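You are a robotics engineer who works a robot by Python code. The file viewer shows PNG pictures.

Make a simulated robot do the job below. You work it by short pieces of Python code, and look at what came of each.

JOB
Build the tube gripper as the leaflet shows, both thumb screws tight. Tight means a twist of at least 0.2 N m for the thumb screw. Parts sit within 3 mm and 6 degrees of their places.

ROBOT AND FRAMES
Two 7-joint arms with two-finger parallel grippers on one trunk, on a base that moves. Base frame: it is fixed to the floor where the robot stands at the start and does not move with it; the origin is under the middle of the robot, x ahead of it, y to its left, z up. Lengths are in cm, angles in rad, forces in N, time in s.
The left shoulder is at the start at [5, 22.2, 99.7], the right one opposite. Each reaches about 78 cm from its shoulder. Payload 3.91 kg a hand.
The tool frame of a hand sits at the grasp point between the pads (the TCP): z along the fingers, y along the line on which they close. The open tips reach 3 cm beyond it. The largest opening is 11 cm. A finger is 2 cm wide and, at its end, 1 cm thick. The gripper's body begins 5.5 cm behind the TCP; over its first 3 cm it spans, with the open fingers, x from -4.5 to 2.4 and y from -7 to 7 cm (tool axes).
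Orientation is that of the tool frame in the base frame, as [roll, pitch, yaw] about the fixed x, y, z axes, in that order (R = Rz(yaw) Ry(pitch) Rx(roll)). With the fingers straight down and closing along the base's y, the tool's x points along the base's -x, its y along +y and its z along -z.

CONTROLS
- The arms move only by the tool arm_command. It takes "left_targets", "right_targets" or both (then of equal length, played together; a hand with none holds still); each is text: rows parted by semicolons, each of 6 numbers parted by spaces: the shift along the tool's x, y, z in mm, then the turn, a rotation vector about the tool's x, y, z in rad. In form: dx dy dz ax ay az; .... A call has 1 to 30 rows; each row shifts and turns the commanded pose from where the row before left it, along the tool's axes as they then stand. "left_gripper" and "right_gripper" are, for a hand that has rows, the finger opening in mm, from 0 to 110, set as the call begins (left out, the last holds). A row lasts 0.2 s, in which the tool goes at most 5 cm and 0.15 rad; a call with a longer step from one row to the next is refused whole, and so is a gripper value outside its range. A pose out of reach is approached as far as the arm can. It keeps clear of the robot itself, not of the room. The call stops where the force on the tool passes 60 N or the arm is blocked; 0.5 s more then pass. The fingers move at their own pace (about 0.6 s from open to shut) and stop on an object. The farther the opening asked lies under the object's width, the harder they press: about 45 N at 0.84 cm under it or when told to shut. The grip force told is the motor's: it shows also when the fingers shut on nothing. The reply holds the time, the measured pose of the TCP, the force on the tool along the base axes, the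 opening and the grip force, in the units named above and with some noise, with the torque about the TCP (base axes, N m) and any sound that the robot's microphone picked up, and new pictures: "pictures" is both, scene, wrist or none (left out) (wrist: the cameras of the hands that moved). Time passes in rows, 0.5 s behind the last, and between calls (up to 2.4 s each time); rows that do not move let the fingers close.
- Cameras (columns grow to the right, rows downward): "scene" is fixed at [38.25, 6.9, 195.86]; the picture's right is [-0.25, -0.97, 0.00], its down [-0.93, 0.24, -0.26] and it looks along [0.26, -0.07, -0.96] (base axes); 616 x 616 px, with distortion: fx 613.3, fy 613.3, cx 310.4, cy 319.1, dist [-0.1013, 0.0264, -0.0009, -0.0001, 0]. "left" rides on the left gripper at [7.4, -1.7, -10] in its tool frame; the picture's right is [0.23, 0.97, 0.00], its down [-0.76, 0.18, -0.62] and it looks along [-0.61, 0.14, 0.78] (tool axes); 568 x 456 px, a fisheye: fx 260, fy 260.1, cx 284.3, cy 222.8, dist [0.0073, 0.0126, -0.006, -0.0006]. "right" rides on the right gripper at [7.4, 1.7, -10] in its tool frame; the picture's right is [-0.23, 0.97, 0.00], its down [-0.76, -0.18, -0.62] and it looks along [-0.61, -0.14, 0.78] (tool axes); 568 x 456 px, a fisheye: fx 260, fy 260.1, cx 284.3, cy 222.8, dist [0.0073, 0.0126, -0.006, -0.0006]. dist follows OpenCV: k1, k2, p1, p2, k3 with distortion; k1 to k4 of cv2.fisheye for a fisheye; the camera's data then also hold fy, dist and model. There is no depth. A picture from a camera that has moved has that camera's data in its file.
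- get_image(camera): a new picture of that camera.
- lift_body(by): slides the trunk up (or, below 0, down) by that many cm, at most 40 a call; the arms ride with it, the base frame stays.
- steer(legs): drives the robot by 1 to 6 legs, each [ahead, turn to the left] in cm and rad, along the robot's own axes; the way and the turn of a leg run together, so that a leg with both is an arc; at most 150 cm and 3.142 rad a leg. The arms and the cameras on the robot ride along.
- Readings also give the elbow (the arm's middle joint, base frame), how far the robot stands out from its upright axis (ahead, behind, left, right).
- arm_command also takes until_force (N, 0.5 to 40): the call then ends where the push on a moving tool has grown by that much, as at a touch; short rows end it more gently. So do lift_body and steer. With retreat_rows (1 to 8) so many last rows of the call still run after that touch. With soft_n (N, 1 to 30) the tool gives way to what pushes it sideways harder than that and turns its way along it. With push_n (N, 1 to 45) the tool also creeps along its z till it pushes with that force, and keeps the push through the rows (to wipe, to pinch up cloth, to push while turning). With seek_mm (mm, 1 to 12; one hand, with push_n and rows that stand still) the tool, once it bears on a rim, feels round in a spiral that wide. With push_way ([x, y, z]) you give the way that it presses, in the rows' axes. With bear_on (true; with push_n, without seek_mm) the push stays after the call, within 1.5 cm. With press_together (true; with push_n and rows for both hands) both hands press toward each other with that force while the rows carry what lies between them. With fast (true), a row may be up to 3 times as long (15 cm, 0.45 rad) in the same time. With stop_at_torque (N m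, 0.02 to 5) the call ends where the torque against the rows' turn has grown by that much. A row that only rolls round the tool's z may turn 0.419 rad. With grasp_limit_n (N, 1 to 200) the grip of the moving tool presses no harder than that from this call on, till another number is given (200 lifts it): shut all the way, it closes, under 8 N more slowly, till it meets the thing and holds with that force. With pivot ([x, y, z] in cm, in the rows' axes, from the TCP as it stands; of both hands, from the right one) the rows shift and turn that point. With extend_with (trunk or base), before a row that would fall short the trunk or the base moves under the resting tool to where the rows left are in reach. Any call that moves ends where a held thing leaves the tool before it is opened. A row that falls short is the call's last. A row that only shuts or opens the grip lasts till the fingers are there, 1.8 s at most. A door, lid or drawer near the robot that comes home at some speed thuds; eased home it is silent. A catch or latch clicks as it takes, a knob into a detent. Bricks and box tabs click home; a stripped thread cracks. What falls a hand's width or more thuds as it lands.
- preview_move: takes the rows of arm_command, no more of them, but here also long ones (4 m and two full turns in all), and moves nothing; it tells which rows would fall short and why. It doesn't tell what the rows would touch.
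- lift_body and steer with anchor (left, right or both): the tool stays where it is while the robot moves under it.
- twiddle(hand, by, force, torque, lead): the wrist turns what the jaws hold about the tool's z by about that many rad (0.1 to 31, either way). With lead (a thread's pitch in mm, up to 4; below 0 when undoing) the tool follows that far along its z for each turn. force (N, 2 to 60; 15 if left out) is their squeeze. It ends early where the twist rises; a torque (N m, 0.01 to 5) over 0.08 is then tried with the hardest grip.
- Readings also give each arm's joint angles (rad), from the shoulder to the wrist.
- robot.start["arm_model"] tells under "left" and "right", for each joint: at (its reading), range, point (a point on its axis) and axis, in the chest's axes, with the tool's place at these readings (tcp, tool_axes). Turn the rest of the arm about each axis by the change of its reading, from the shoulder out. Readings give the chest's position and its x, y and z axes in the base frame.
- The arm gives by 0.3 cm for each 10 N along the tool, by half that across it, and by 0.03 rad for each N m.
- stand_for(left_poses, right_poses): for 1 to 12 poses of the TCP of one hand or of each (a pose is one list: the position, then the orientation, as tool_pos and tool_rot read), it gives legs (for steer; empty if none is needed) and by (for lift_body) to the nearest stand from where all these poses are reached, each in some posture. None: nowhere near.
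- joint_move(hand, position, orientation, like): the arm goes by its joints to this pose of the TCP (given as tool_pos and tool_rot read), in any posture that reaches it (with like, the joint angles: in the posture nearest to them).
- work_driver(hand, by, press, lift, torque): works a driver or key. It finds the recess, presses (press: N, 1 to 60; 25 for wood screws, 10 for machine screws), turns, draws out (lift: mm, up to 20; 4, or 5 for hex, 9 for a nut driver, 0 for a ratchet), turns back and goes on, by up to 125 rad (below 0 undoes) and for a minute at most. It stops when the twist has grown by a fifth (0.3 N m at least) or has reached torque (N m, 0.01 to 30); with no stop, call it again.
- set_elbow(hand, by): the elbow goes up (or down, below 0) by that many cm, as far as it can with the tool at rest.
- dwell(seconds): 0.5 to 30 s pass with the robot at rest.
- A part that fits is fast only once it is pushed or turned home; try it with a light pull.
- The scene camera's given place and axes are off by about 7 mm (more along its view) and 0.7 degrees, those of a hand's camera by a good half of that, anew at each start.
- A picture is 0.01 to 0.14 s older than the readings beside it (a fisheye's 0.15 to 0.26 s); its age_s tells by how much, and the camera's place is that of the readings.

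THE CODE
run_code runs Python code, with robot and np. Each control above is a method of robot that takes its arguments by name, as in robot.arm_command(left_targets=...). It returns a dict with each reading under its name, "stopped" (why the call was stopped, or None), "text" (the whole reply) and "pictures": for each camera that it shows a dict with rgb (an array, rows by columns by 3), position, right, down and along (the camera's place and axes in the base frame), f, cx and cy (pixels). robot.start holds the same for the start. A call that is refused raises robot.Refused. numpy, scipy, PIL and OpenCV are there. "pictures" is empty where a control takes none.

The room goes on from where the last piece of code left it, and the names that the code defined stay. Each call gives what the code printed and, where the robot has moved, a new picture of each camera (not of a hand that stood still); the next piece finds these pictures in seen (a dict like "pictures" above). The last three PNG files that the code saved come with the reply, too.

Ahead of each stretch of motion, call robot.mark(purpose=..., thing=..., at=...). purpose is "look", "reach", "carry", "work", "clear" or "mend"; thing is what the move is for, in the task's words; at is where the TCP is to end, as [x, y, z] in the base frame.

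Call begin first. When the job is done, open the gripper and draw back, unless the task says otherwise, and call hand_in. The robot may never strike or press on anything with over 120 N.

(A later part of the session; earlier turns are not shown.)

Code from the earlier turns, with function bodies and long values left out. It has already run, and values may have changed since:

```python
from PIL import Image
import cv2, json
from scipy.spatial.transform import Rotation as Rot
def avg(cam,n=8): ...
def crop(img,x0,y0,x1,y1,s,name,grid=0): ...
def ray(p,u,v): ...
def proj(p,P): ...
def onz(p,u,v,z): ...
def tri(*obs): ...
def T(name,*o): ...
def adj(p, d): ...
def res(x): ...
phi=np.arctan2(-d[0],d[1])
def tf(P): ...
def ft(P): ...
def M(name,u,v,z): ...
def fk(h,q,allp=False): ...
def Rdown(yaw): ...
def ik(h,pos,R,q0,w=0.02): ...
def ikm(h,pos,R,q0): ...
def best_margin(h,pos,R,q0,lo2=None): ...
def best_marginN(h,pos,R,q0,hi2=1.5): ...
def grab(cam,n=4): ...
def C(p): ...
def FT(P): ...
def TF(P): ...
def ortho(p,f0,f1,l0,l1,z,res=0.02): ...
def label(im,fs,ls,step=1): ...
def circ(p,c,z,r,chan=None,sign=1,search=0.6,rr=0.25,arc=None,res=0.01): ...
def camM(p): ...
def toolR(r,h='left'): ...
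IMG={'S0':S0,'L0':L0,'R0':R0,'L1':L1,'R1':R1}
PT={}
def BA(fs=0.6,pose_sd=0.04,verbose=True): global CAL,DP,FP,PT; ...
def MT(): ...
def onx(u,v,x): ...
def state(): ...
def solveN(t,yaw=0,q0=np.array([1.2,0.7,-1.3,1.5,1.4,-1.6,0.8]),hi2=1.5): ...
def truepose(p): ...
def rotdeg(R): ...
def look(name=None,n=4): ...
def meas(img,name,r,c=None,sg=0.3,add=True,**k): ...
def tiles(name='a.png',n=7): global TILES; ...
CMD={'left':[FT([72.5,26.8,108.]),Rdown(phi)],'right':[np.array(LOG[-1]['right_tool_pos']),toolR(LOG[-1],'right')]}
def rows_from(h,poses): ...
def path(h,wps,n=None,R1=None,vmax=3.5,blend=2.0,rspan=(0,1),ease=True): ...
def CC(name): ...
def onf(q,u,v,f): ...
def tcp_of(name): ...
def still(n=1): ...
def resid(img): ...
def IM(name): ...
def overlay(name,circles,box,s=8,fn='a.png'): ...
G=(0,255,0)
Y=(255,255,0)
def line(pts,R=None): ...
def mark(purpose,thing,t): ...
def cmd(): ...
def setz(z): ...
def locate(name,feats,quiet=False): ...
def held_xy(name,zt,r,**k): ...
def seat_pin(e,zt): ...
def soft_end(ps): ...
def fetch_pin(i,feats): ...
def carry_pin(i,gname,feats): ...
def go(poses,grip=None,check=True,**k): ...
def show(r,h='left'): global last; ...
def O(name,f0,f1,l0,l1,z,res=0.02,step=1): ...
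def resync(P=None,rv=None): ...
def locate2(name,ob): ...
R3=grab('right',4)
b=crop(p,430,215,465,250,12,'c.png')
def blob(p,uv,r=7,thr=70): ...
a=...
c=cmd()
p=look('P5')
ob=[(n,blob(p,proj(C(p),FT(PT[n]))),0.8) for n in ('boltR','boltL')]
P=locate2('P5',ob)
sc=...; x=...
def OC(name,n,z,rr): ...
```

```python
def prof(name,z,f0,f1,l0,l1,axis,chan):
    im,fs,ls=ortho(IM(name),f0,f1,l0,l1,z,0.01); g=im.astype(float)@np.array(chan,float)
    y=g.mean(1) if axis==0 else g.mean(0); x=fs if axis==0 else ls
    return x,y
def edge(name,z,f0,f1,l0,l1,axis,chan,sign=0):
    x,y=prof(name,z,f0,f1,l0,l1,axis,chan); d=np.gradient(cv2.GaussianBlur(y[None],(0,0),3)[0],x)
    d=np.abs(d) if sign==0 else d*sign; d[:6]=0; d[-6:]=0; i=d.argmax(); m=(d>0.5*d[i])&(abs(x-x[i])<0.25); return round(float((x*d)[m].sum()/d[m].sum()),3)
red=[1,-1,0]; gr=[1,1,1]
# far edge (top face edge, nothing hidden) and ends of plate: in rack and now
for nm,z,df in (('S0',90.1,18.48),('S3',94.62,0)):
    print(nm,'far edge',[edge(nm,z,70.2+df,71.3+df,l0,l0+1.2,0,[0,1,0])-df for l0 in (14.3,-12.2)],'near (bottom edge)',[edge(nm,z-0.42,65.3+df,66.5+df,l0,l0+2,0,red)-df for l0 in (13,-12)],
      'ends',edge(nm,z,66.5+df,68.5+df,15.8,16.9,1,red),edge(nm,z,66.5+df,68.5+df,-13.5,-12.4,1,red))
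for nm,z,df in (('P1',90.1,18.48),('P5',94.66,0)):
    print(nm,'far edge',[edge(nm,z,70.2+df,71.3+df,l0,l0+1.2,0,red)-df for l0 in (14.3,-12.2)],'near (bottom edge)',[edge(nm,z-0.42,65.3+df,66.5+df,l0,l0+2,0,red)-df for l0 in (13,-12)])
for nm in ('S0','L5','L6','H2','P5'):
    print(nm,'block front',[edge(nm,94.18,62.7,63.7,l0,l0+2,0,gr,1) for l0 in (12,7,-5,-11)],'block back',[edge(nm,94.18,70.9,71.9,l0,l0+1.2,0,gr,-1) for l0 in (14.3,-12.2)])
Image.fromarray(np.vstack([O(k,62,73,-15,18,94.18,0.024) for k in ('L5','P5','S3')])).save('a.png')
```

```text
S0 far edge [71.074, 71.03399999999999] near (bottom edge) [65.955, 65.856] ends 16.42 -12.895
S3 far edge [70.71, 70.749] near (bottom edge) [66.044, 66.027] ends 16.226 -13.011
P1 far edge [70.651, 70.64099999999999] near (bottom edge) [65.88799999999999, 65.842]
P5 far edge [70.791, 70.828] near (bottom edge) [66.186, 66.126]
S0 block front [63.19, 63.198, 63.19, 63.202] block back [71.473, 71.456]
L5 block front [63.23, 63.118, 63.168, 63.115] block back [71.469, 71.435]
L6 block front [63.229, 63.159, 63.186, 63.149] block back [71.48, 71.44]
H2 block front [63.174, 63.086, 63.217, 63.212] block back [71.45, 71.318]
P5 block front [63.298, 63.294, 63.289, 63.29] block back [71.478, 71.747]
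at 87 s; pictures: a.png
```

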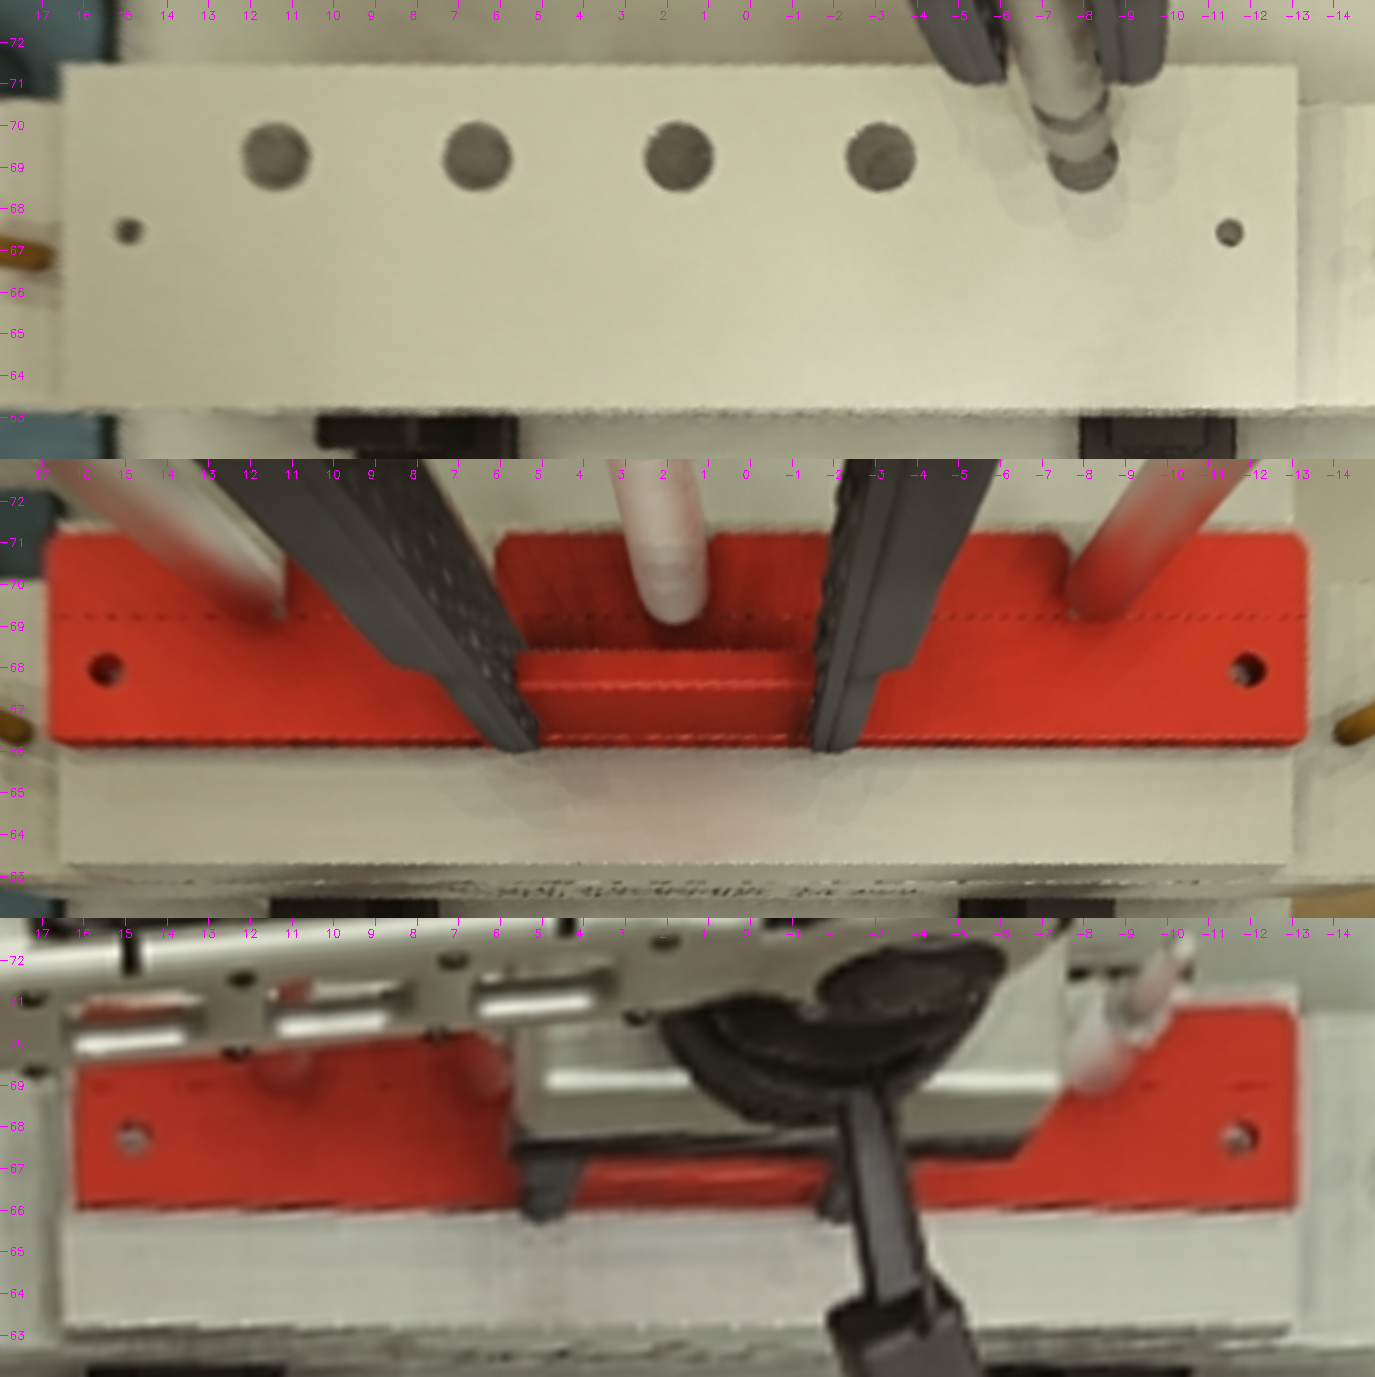

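```python
def plate_check(tag):
    IMG['S'+tag]=grab('scene',10); nm='S'+tag; z=94.62
    print('scene near',[edge(nm,z-0.42,65.3,66.5,l0,l0+2,0,red) for l0 in (13,-12)],'(65.90)','far',edge(nm,z,70.2,71.3,-12.2,-11,0,red),'(70.65)','ends',edge(nm,z,66.5,68.5,15.8,16.9,1,red),edge(nm,z,66.5,68.5,-13.5,-12.4,1,red))
    for n in ('sL','sR'):
        x,sc,uv=circ(IMG[nm],PT[n][:2],94.62,0.37,chan=[1,-1,0],search=0.3); print(n,'scene',x,x[:2]-PT[n][:2],sc)
plate_check('4')
p=look('P6'); print(np.abs(p['rgb'].astype(float)-IMG['P5']['rgb']).mean())
DP['P6']=DP['P5']+np.r_[camM(p).T@(IMG['P5']['position']-p['position']),0,0,0]
for nm in ('P4','P5','P6'):
    print(nm,'block front',[edge(nm,94.18,62.7,63.7,l0,l0+2,0,gr,1) for l0 in (12,7,-5,-11)],'plate near',[edge(nm,94.18,65.3,66.5,l0,l0+2,0,red) for l0 in (13,-12)],
     'block ends',edge(nm,94.18,63.6,65.5,16,17.1,1,gr),edge(nm,94.18,63.6,65.5,-13.6,-12.5,1,gr),'plate ends',edge(nm,94.62,66.5,68.5,15.8,16.9,1,red),edge(nm,94.62,66.5,68.5,-13.5,-12.4,1,red))
for nm in ('S0','L5','H2','H1'): print(nm,'block ends',edge(nm,94.18,63.6,65.5,16,17.1,1,gr),edge(nm,94.18,63.6,65.5,-13.6,-12.5,1,gr))
```

```text
scene near [66.044, 66.031] (65.90) far 70.792 (70.65) ends 16.226 -13.008
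sL scene [67.51 14.8   0.37] [ 0.06 -0.12] 0.2700931429862976
sR scene [ 67.53 -11.61   0.37] [ 0.12 -0.11] 0.2769676446914673
cam-derived TCP [66.46  1.76 98.11] [ 0.12  0.08 -0.22]
1.079435126842929
P4 block front [63.3, 63.295, 63.292, 63.299] plate near [66.208, 66.152] block ends 16.551 -13.026 plate ends 16.279 -12.935
P5 block front [63.298, 63.294, 63.289, 63.29] plate near [66.218, 66.156] block ends 16.589 -13.01 plate ends 16.335 -12.93
P6 block front [63.295, 63.294, 63.289, 63.29] plate near [66.215, 66.156] block ends 16.59 -13.01 plate ends 16.335 -12.93
S0 block ends 16.527 -13.154
L5 block ends 16.483 -13.1
H2 block ends 16.51 -13.08
H1 block ends 16.525 -13.081
at 87 s; pictures: none, as the robot has not moved
```

```python
c=cmd(); t=c+[-0.13,0.09,0.0]; r=go(line([t,t]))
p=look('P7'); DP['P7']=DP['P5']+np.r_[camM(p).T@(IMG['P5']['position']-p['position']),0,0,0]
plate_check('5')
for nm in ('P7',):
    print(nm,'block front',[edge(nm,94.18,62.7,63.9,l0,l0+2,0,gr,1) for l0 in (12,7,-5,-11)],'plate near',[edge(nm,94.18,65.3,66.5,l0,l0+2,0,red) for l0 in (13,-12)],
     'block ends',edge(nm,94.18,63.8,65.5,16,17.1,1,gr),edge(nm,94.18,63.8,65.5,-13.6,-12.5,1,gr),'plate ends',edge(nm,94.62,66.5,68.5,15.8,16.9,1,red),edge(nm,94.62,66.5,68.5,-13.5,-12.4,1,red))
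Image.fromarray(np.hstack([OC('S5',n,94.62,0.38) for n in ('sL','sR')])).save('a.png')
```

```text
t 87.3 left tf [66.27  1.82 98.06] rot [ 0.03  0.11 -0.19] F [-0.79 -0.79 -0.7 ] T [-0.15  0.07 -0.09] w 5.91 gf 44.7 q [ 1.38  0.57 -1.48  1.86  1.42 -1.61  1.5 ]
  cmd [66.17  1.7  97.99] actual-cmd [0.1  0.12 0.07]
cam-derived TCP [66.36  1.7  98.13] [ 0.06  0.   -0.16]
scene near [66.051, 66.004] (65.90) far 70.793 (70.65) ends 16.321 -12.892
sL scene [67.49 14.95  0.37] [0.05 0.03] 0.27200114727020264
sR scene [ 67.53 -11.46   0.37] [0.11 0.04] 0.2725648283958435
P7 block front [63.308, 63.307, 63.321, 63.335] plate near [66.203, 66.194] block ends 16.554 -13.094 plate ends 16.316 -12.964
at 87 s; pictures: scene, a.png
```

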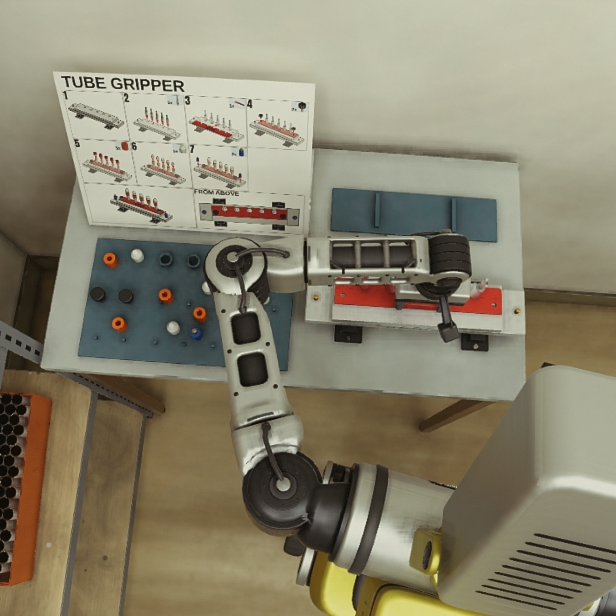

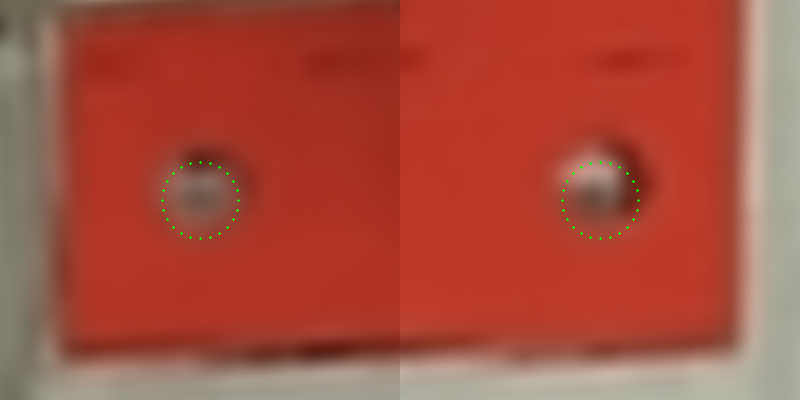

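```python
c=cmd(); t=c+[-0.12,-0.02,0.0]; r=go(line([t,t,t,t]))
p=look('P8'); DP['P8']=DP['P5']+np.r_[camM(p).T@(IMG['P5']['position']-p['position']),0,0,0]
plate_check('6')
for nm in ('P8',):
    print(nm,'block front',[edge(nm,94.18,62.7,63.9,l0,l0+2,0,gr,1) for l0 in (12,7,-5,-11)],'plate near',[edge(nm,94.18,65.3,66.5,l0,l0+2,0,red) for l0 in (13,-12)],
     'block ends',edge(nm,94.18,63.8,65.5,16,17.1,1,gr),edge(nm,94.18,63.8,65.5,-13.6,-12.5,1,gr),'plate ends',edge(nm,94.62,66.5,68.5,15.8,16.9,1,red),edge(nm,94.62,66.5,68.5,-13.5,-12.4,1,red))
Image.fromarray(np.hstack([OC('S6',n,94.62,0.38) for n in ('sL','sR')])).save('a.png')
a=crop(IMG['L2'],470,112,535,170,10,'b.png',5); b=crop(IMG['G0'],370,30,470,100,8,'b.png',10); 
```

```text
t 88.2 left tf [66.28  1.73 98.04] rot [0.15 0.   0.04] F [ 0.57 -0.44  0.6 ] T [-0.04  0.03  0.01] w 5.91 gf 45.2 q [ 1.38  0.57 -1.48  1.86  1.42 -1.61  1.5 ]
  cmd [66.05  1.68 97.99] actual-cmd [0.23 0.05 0.05]
cam-derived TCP [66.17  1.68 98.08] [ 0.   -0.07 -0.08]
scene near [65.817, 65.926] (65.90) far 70.631 (70.65) ends 16.325 -12.892
sL scene [67.3  14.94  0.37] [-0.15  0.02] 0.2713661193847656
sR scene [ 67.42 -11.51   0.3 ] [ 0.   -0.01] 0.2723374664783478
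P8 block front [63.535, 63.53, 63.52, 63.521] plate near [66.208, 66.238] block ends 16.49 -13.156 plate ends 16.315 -12.985
at 88 s; pictures: scene, a.png, b.png
```

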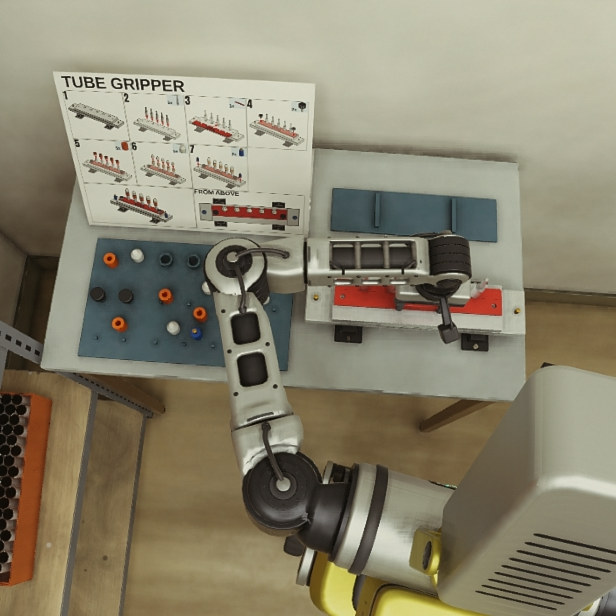

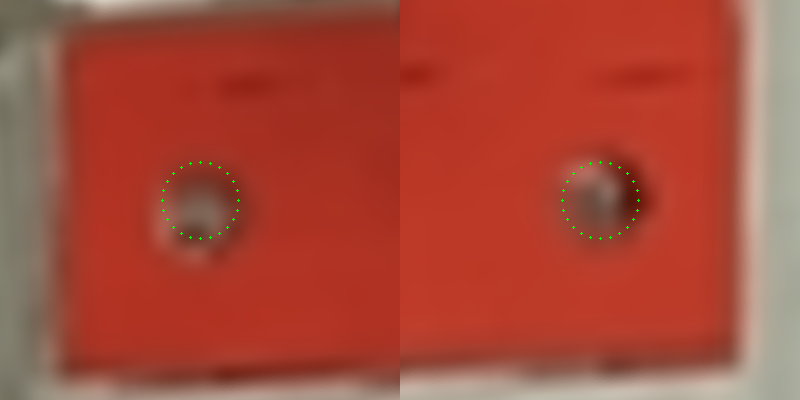

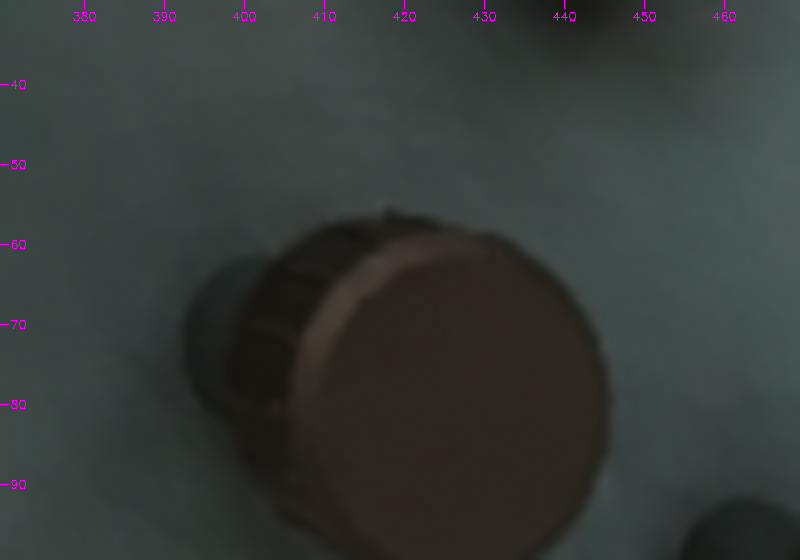

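```python
c=cmd(); t=c+[0.125,0.0,0.0]; Rn=Rot.from_euler('z',np.radians(-0.17)).as_matrix()@CMD['left'][1]
r=go(line([t]*5,Rn),check=False)
p=look('P9'); DP['P9']=DP['P5']+np.r_[camM(p).T@(IMG['P5']['position']-p['position']),Rot.from_matrix(camM(p).T@camM(IMG['P5'])).as_rotvec()]
plate_check('7')
for nm in ('P9',):
    bf=[edge(nm,94.18,62.7,63.9,l0,l0+2,0,gr,1) for l0 in (13,-12)]; pn=[edge(nm,94.18,65.3,66.5,l0,l0+2,0,red) for l0 in (13,-12)]
    print('offsets L,R',pn[0]-bf[0]-2.85,pn[1]-bf[1]-2.776,'block ends',edge(nm,94.18,63.8,65.5,16,17.1,1,gr),edge(nm,94.18,63.8,65.5,-13.6,-12.5,1,gr),'plate ends',edge(nm,94.62,66.5,68.5,15.8,16.9,1,red),edge(nm,94.62,66.5,68.5,-13.5,-12.4,1,red))
Image.fromarray(np.hstack([OC('S7',n,94.62,0.38) for n in ('sL','sR')])).save('a.png')
```

```text
t 89.3 left tf [66.49  1.76 98.03] rot [ 0.09 -0.   -0.02] F [-0.48  0.47  0.4 ] T [-0.06  0.02  0.01] w 5.91 gf 44.9 q [ 1.38  0.56 -1.48  1.86  1.42 -1.61  1.5 ]
  cmd [66.17  1.68 97.99] actual-cmd [0.32 0.08 0.04]
cam-derived TCP [66.38  1.59 98.19] [ 0.12  0.   -0.12]
scene near [65.888, 65.957] (65.90) far 70.661 (70.65) ends 16.211 -13.019
sL scene [67.46 14.8   0.37] [ 0.01 -0.12] 0.26630905270576477
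sR scene [ 67.5  -11.6    0.37] [ 0.08 -0.11] 0.26675400137901306
offsets L,R -0.07999999999999696 -0.002999999999996561 block ends 16.63 -13.004 plate ends 16.336 -12.927
at 89 s; pictures: scene, a.png
```

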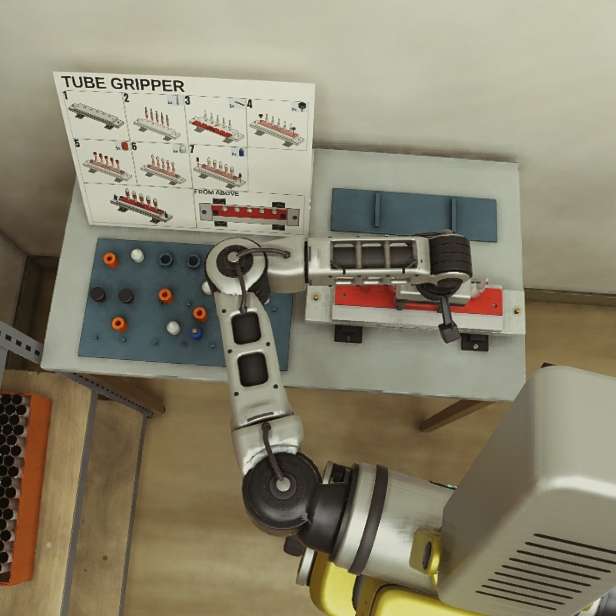

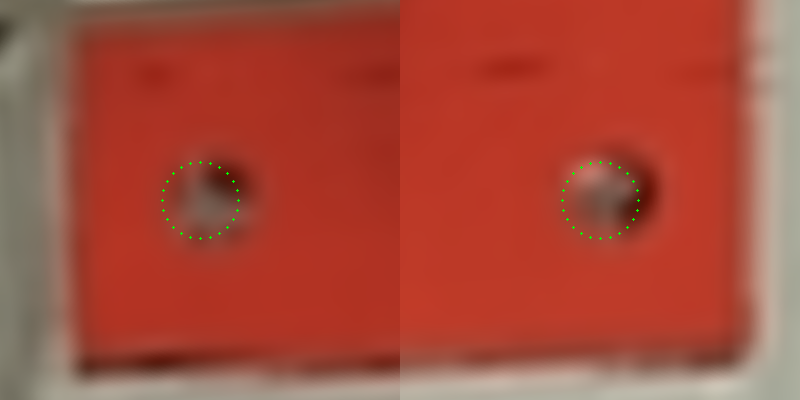

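```python
def boost(im,g=0.55): return (255*(im/255.)**g).astype(np.uint8)
for k in ('G1','G0','G2'):
    print(k,proj(CC(k),FT(PT['th1'])),proj(CC(k),FT(PT['th2'])))
print(PT['th1'],PT['th2'])
a=boost(crop(IMG['G0'],385,45,515,160,6,'a.png',10)); b=boost(crop(IMG['G2'],470,95,568,210,6,'a.png',10)); Image.fromarray(np.hstack([a,b])).save('a.png')
rows=[]
for z in (91.0,91.4):
    rows.append(np.hstack([boost(O(k,63.5,68.5,50.5,61.5,z,0.025)) for k in ('S0','L3','G0')]))
Image.fromarray(np.vstack(rows)).save('b.png')
Image.fromarray(boost(crop(IMG['R2'],395,35,460,100,14,'c.png',5))).save('c.png')
```

```text
G1 [484.61 114.86] [525.71 142.77]
G0 [423.79  81.37] [486.07 115.26]
G2 [526.51 142.13] [553.57 163.76]
[65.79 53.71 91.39] [65.8  58.94 91.39]
at 89 s; pictures: a.png, b.png, c.png
```

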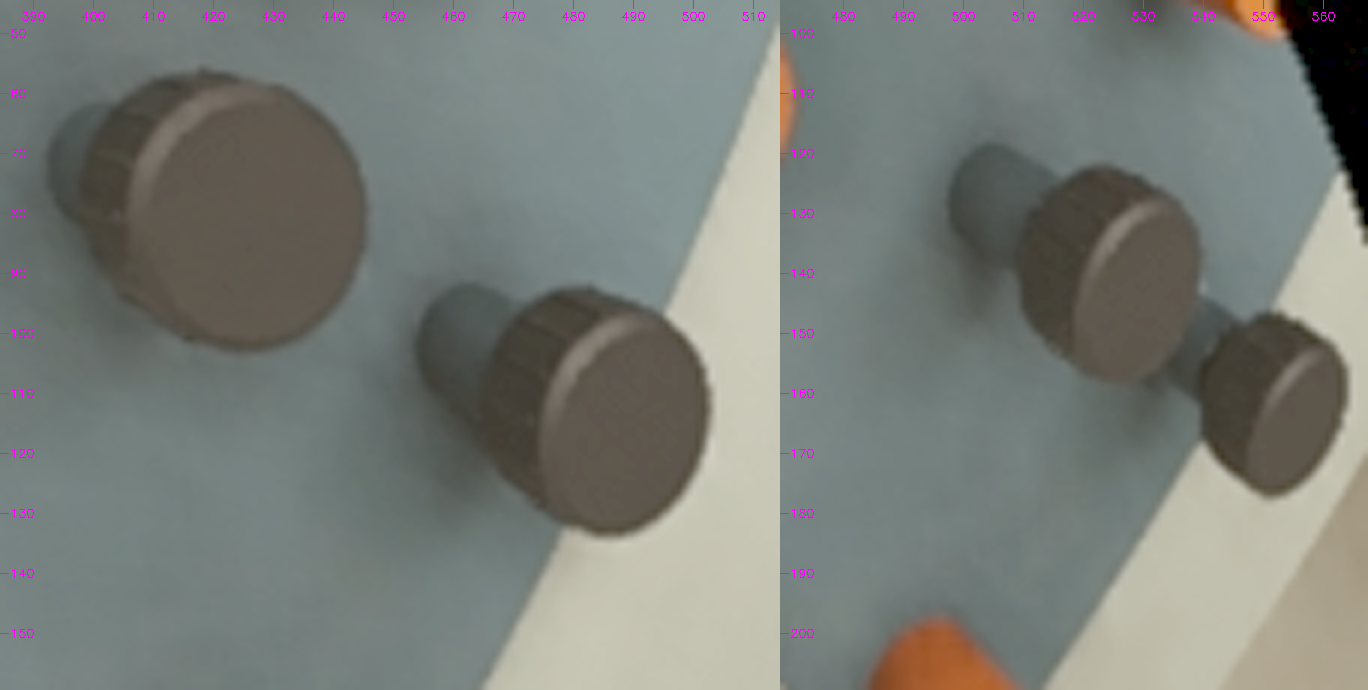

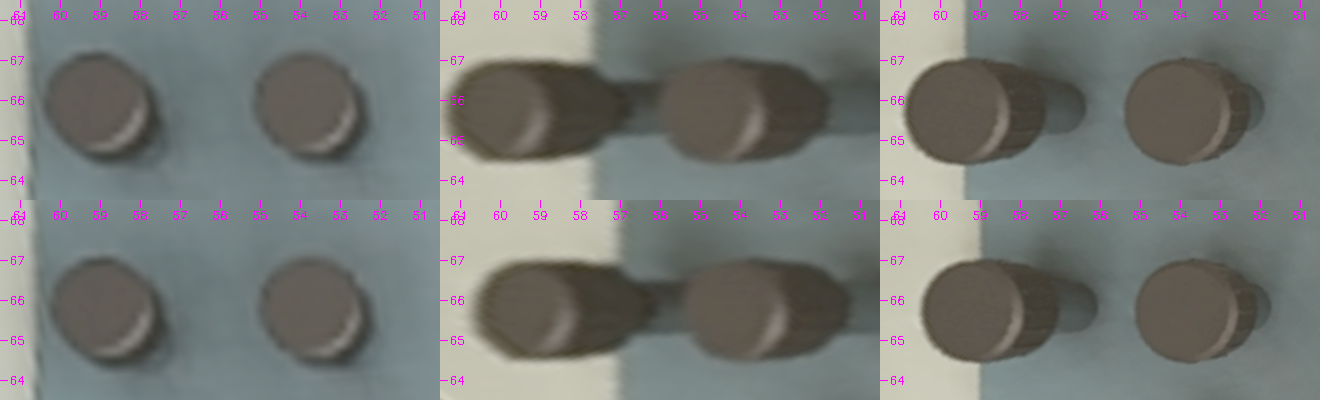

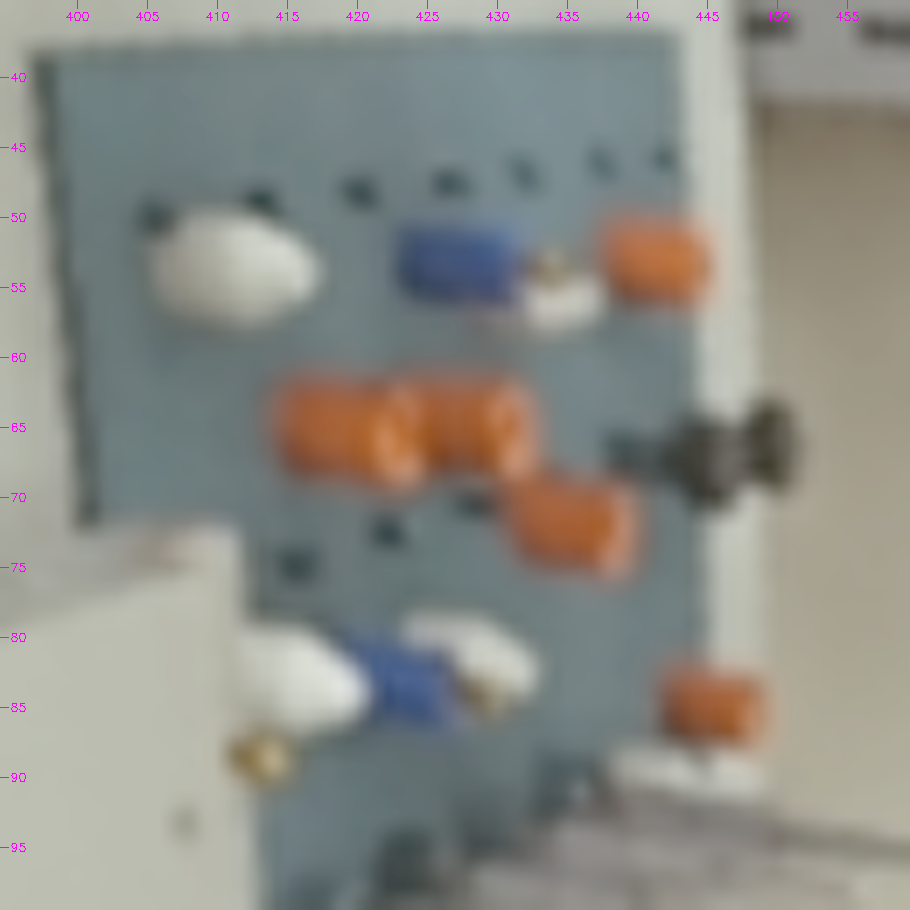

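```python
for z in (91.4,91.6):
  for k in ('S0','L2','L3','G1','G0'):
    print(z,k,[circ(IM(k),PT[n][:2],z,1.28,chan=[-0.3,0.3,1.5],arc=(10,170) if k!='S0' else (-30,130),rr=0.02,search=0.5)[0] for n in ('th1','th2')])
```

```text
91.4 S0 [array([65.84, 53.77,  1.27]), array([65.83, 58.99,  1.27])]
91.4 L2 [array([65.73, 53.83,  1.31]), array([65.75, 59.27,  1.25])]
91.4 L3 [array([65.7 , 53.99,  1.31]), array([65.74, 59.37,  1.29])]
91.4 G1 [array([65.73, 53.91,  1.31]), array([65.72, 59.3 ,  1.27])]
91.4 G0 [array([65.72, 53.86,  1.29]), array([65.72, 59.21,  1.28])]
91.6 S0 [array([65.78, 53.71,  1.27]), array([65.77, 58.91,  1.27])]
91.6 L2 [array([65.73, 53.6 ,  1.31]), array([65.74, 59.  ,  1.25])]
91.6 L3 [array([65.72, 53.69,  1.31]), array([65.75, 59.02,  1.28])]
91.6 G1 [array([65.74, 53.71,  1.29]), array([65.73, 59.03,  1.26])]
91.6 G0 [array([65.73, 53.74,  1.27]), array([65.73, 59.02,  1.26])]
at 89 s; pictures: none, as the robot has not moved
```

```python
PT['th1']=np.array([65.73,53.70,91.6]); PT['th2']=np.array([65.74,59.02,91.6])
resync(cmd()+[0.18,0.05,0.08],[0.1,0.0,-0.08])
R0_=Rdown(phi)
c=cmd(); mark('clear','red plate',c+[-0.3,0.2,3.0]); go(still(),grip=72)
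go(path('left',[c+[-0.3,0.2,3.0]],n=3))
t=np.array([65.73,53.70,93.7]); mark('reach','thumb screw',t)
r=go(soft_end(path('left',[(65.7,20,101.2),(65.73,53.7,97.5),t],R1=R0_,blend=[5,(5,2.5)],vmax=4)),grip=38)
p=look('T0'); P=locate('T0',['sl2','sl4','sl5','sl3'])
x,o,sc=held_xy('T0',P[2]-91.6,1.27,chan=[-0.3,0.3,1.5],arc=(-60,60),rr=0.01,search=0.3); print(x,o,sc)
Image.fromarray(boost(crop(p,210,120,370,260,6,'a.png',10))).save('a.png')
plate_check('8')
```

```text
t 89.9 left tf [66.37  1.74 97.93] rot [ 0.09 -0.   -0.02] F [ 0.35 -0.41  0.2 ] T [-0.    0.04  0.  ] w 7.21 gf 0.0 q [ 1.38  0.56 -1.48  1.86  1.42 -1.61  1.5 ]
  cmd [66.35  1.73 98.07] actual-cmd [ 0.02  0.01 -0.14]
t 90.9 left tf [ 65.9    1.94 100.93] rot [ 0.09 -0.   -0.02] F [-0.66 -0.86 -0.5 ] T [-0.01 -0.01  0.  ] w 7.21 gf 0.1 q [ 1.43  0.57 -1.44  1.88  1.47 -1.66  1.52]
  cmd [ 66.05   1.93 101.07] actual-cmd [-0.15  0.01 -0.14]
Traceback (most recent call last):
  File "code54", line 8, in <module>
    r=go(soft_end(path('left',[(65.7,20,101.2),(65.73,53.7,97.5),t],R1=R0_,blend=[5,(5,2.5)],vmax=4)),grip=38)
                  ~~~~^^^^^^^^^^^^^^^^^^^^^^^^^^^^^^^^^^^^^^^^^^^^^^^^^^^^^^^^^^^^^^^^^^^^^^^^^^^^^^
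  File "code22", line 20, in path
    bl=blend[i-1] if np.ndim(blend) else blend; bi,bo=(bl if np.ndim(bl) else (bl,bl))
                     ~~~~~~~^^^^^^^
ValueError: setting an array element with a sequence. The requested array has an inhomogeneous shape after 1 dimensions. The detected shape was (2,) + inhomogeneous part.
at 91 s; pictures: scene, left
```

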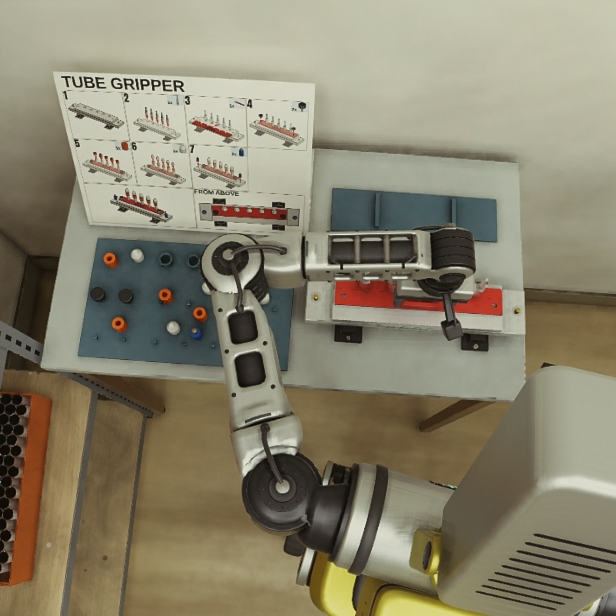

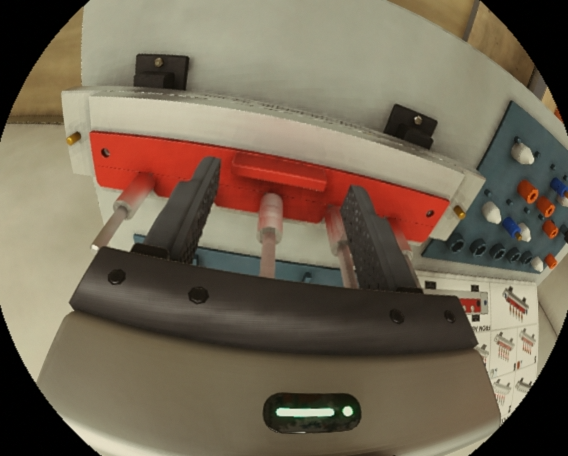

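```python
r=go(soft_end(path('left',[(65.7,20,101.2),(65.73,53.7,97.5),t],R1=R0_,blend=[(5,5),(5,2.5)],vmax=4)),grip=38)
p=look('T0'); P=locate('T0',['sl2','sl4','sl5','sl3'])
x,o,sc=held_xy('T0',P[2]-91.6,1.27,chan=[-0.3,0.3,1.5],arc=(-60,60),rr=0.01,search=0.3); print(x,o,sc)
Image.fromarray(boost(crop(p,210,120,370,260,6,'a.png',10))).save('a.png')
plate_check('8')
```

```text
t 95.3 left tf [65.64 53.77 93.37] rot [-0.09 -0.06  0.04] F [ 0.44  0.57 -0.7 ] T [ 0.02 -0.02  0.01] w 3.81 gf 0.0 q [ 1.14  1.72 -1.49  1.5   1.66 -1.23 -0.02]
  cmd [65.73 53.7  93.7 ] actual-cmd [-0.09  0.07 -0.33]
cam-derived TCP [65.79 53.85 93.57] [-0.18 -0.16 -0.11]
T0 used ['sl2', 'sl5', 'sl3'] rms 1.0 tcp [65.54 53.85 93.5 ] [-0.21 -0.12 -0.11] err [-0.19  0.15 -0.2 ]
[65.8  53.65  1.28] [ 0.26 -0.2 ] 0.238312229514122
scene near [65.883, 65.955] (65.90) far 70.663 (70.65) ends 16.211 -13.019
sL scene [67.46 14.79  0.37] [ 0.01 -0.13] 0.2781902253627777
sR scene [ 67.49 -11.6    0.36] [ 0.08 -0.11] 0.2685016095638275
at 95 s; pictures: scene, left, a.png
```

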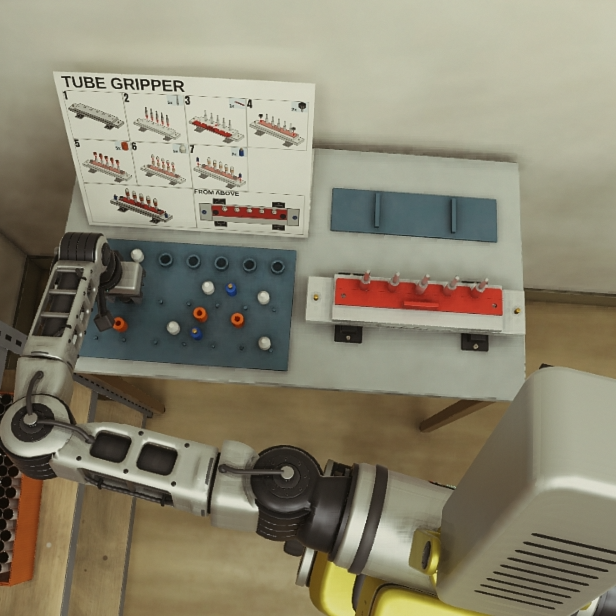

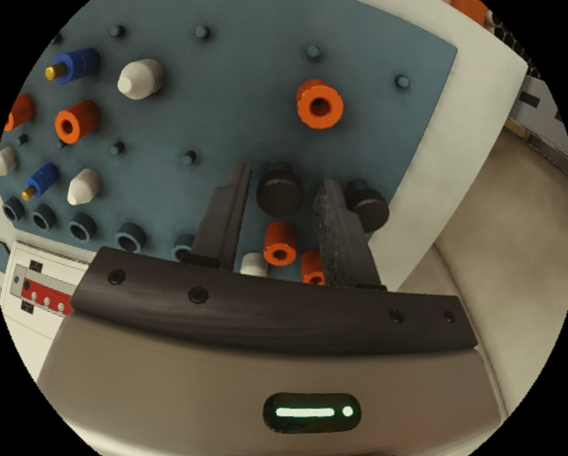

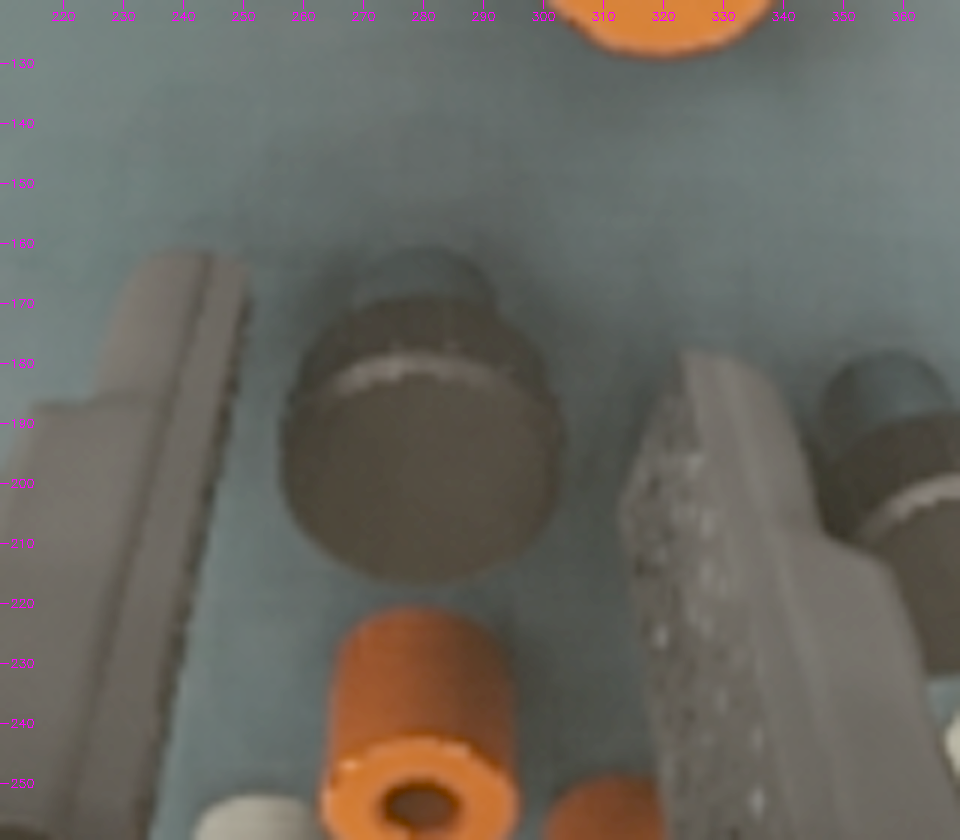

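```python
resync([65.58,53.82,93.5],[-0.12,-0.1,-0.03])
go(line([(65.76,53.70,93.7)],R0_))
r=go(still(),grip=0)
p=look('T1'); P=locate('T1',['sl2','sl4','sl3'])
x,o,sc=held_xy('T1',P[2]-91.6,1.27,chan=[-0.3,0.3,1.5],arc=(-50,50),rr=0.01,search=0.3); print(x,o,sc)
im=overlay('T1',[(P[0],P[1],91.5,1.28,G),(P[0],P[1],90.4,1.28,Y)],(240,145,330,230),s=10); Image.fromarray(boost(im)).save('a.png')
```

```text
t 95.8 left tf [65.9  53.68 93.74] rot [-0.09 -0.06  0.04] F [ 0.28  0.1  -1.  ] T [-0.02  0.02 -0.03] w 3.81 gf 0.0 q [ 1.14  1.72 -1.48  1.5   1.66 -1.25 -0.01]
  cmd [65.76 53.7  93.7 ] actual-cmd [ 0.14 -0.02  0.04]
t 96.4 left tf [65.9  53.69 93.74] rot [-0.09 -0.06  0.04] F [-0.06 -0.76  0.6 ] T [-0.01 -0.01  0.01] w 2.32 gf 45.2 q [ 1.14  1.72 -1.48  1.49  1.66 -1.25 -0.01]
  cmd [65.76 53.7  93.7 ] actual-cmd [ 0.14 -0.01  0.04]
cam-derived TCP [65.89 53.68 93.86] [-0.19 -0.17 -0.18]
T1 used ['sl2', 'sl3'] rms 0.6 tcp [65.79 53.78 93.73] [-0.18 -0.16 -0.18] err [0.03 0.08 0.03]
[65.83 53.76  1.28] [ 0.03 -0.02] 0.20062528550624847
at 96 s; pictures: scene, left, a.png
```

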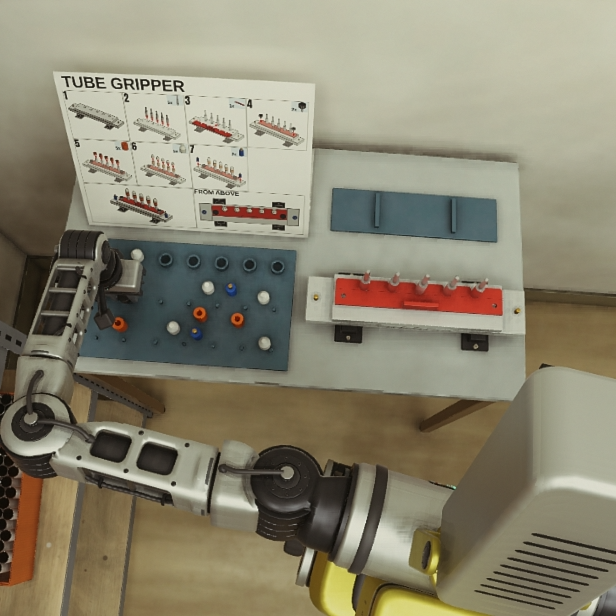

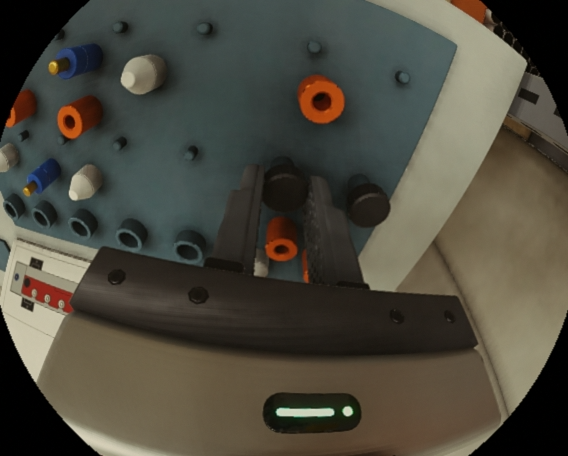

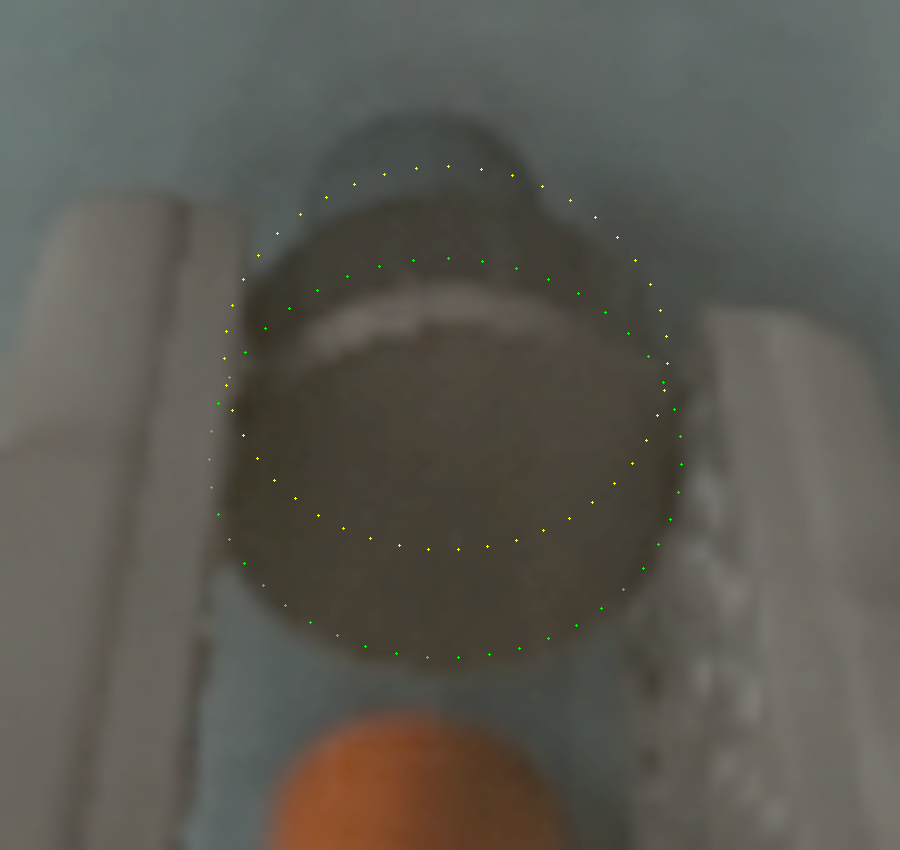

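```python
c=cmd(); t=np.array([67.45-0.08,14.86,101.0]); mark('carry','thumb screw',[*t[:2],99.5])
r=go(soft_end(path('left',[(c[0],c[1],102.3),(t[0],t[1],102.3),t],blend=[(5,7),(4,1.3)])))
p=look('T2'); R3=grab('right',6)
Image.fromarray(boost(crop(p,220,120,350,240,8,'a.png',10),0.7)).save('a.png')
crop(R3,385,65,465,125,14,'b.png',5);
```

```text
t 100.7 left tf [ 67.49  14.68 100.93] rot [-0.09 -0.06  0.04] F [ 0.13  0.25 -0.1 ] T [ 0.   -0.01  0.01] w 2.32 gf 45.3 q [ 1.4   1.   -1.39  2.04  1.5  -1.64  1.25]
  cmd [ 67.37  14.86 101.  ] actual-cmd [ 0.12 -0.18 -0.07]
cam-derived TCP [ 67.54  14.82 101.01] [-0.22 -0.11 -0.14]
at 101 s; pictures: scene, left, a.png, b.png
```

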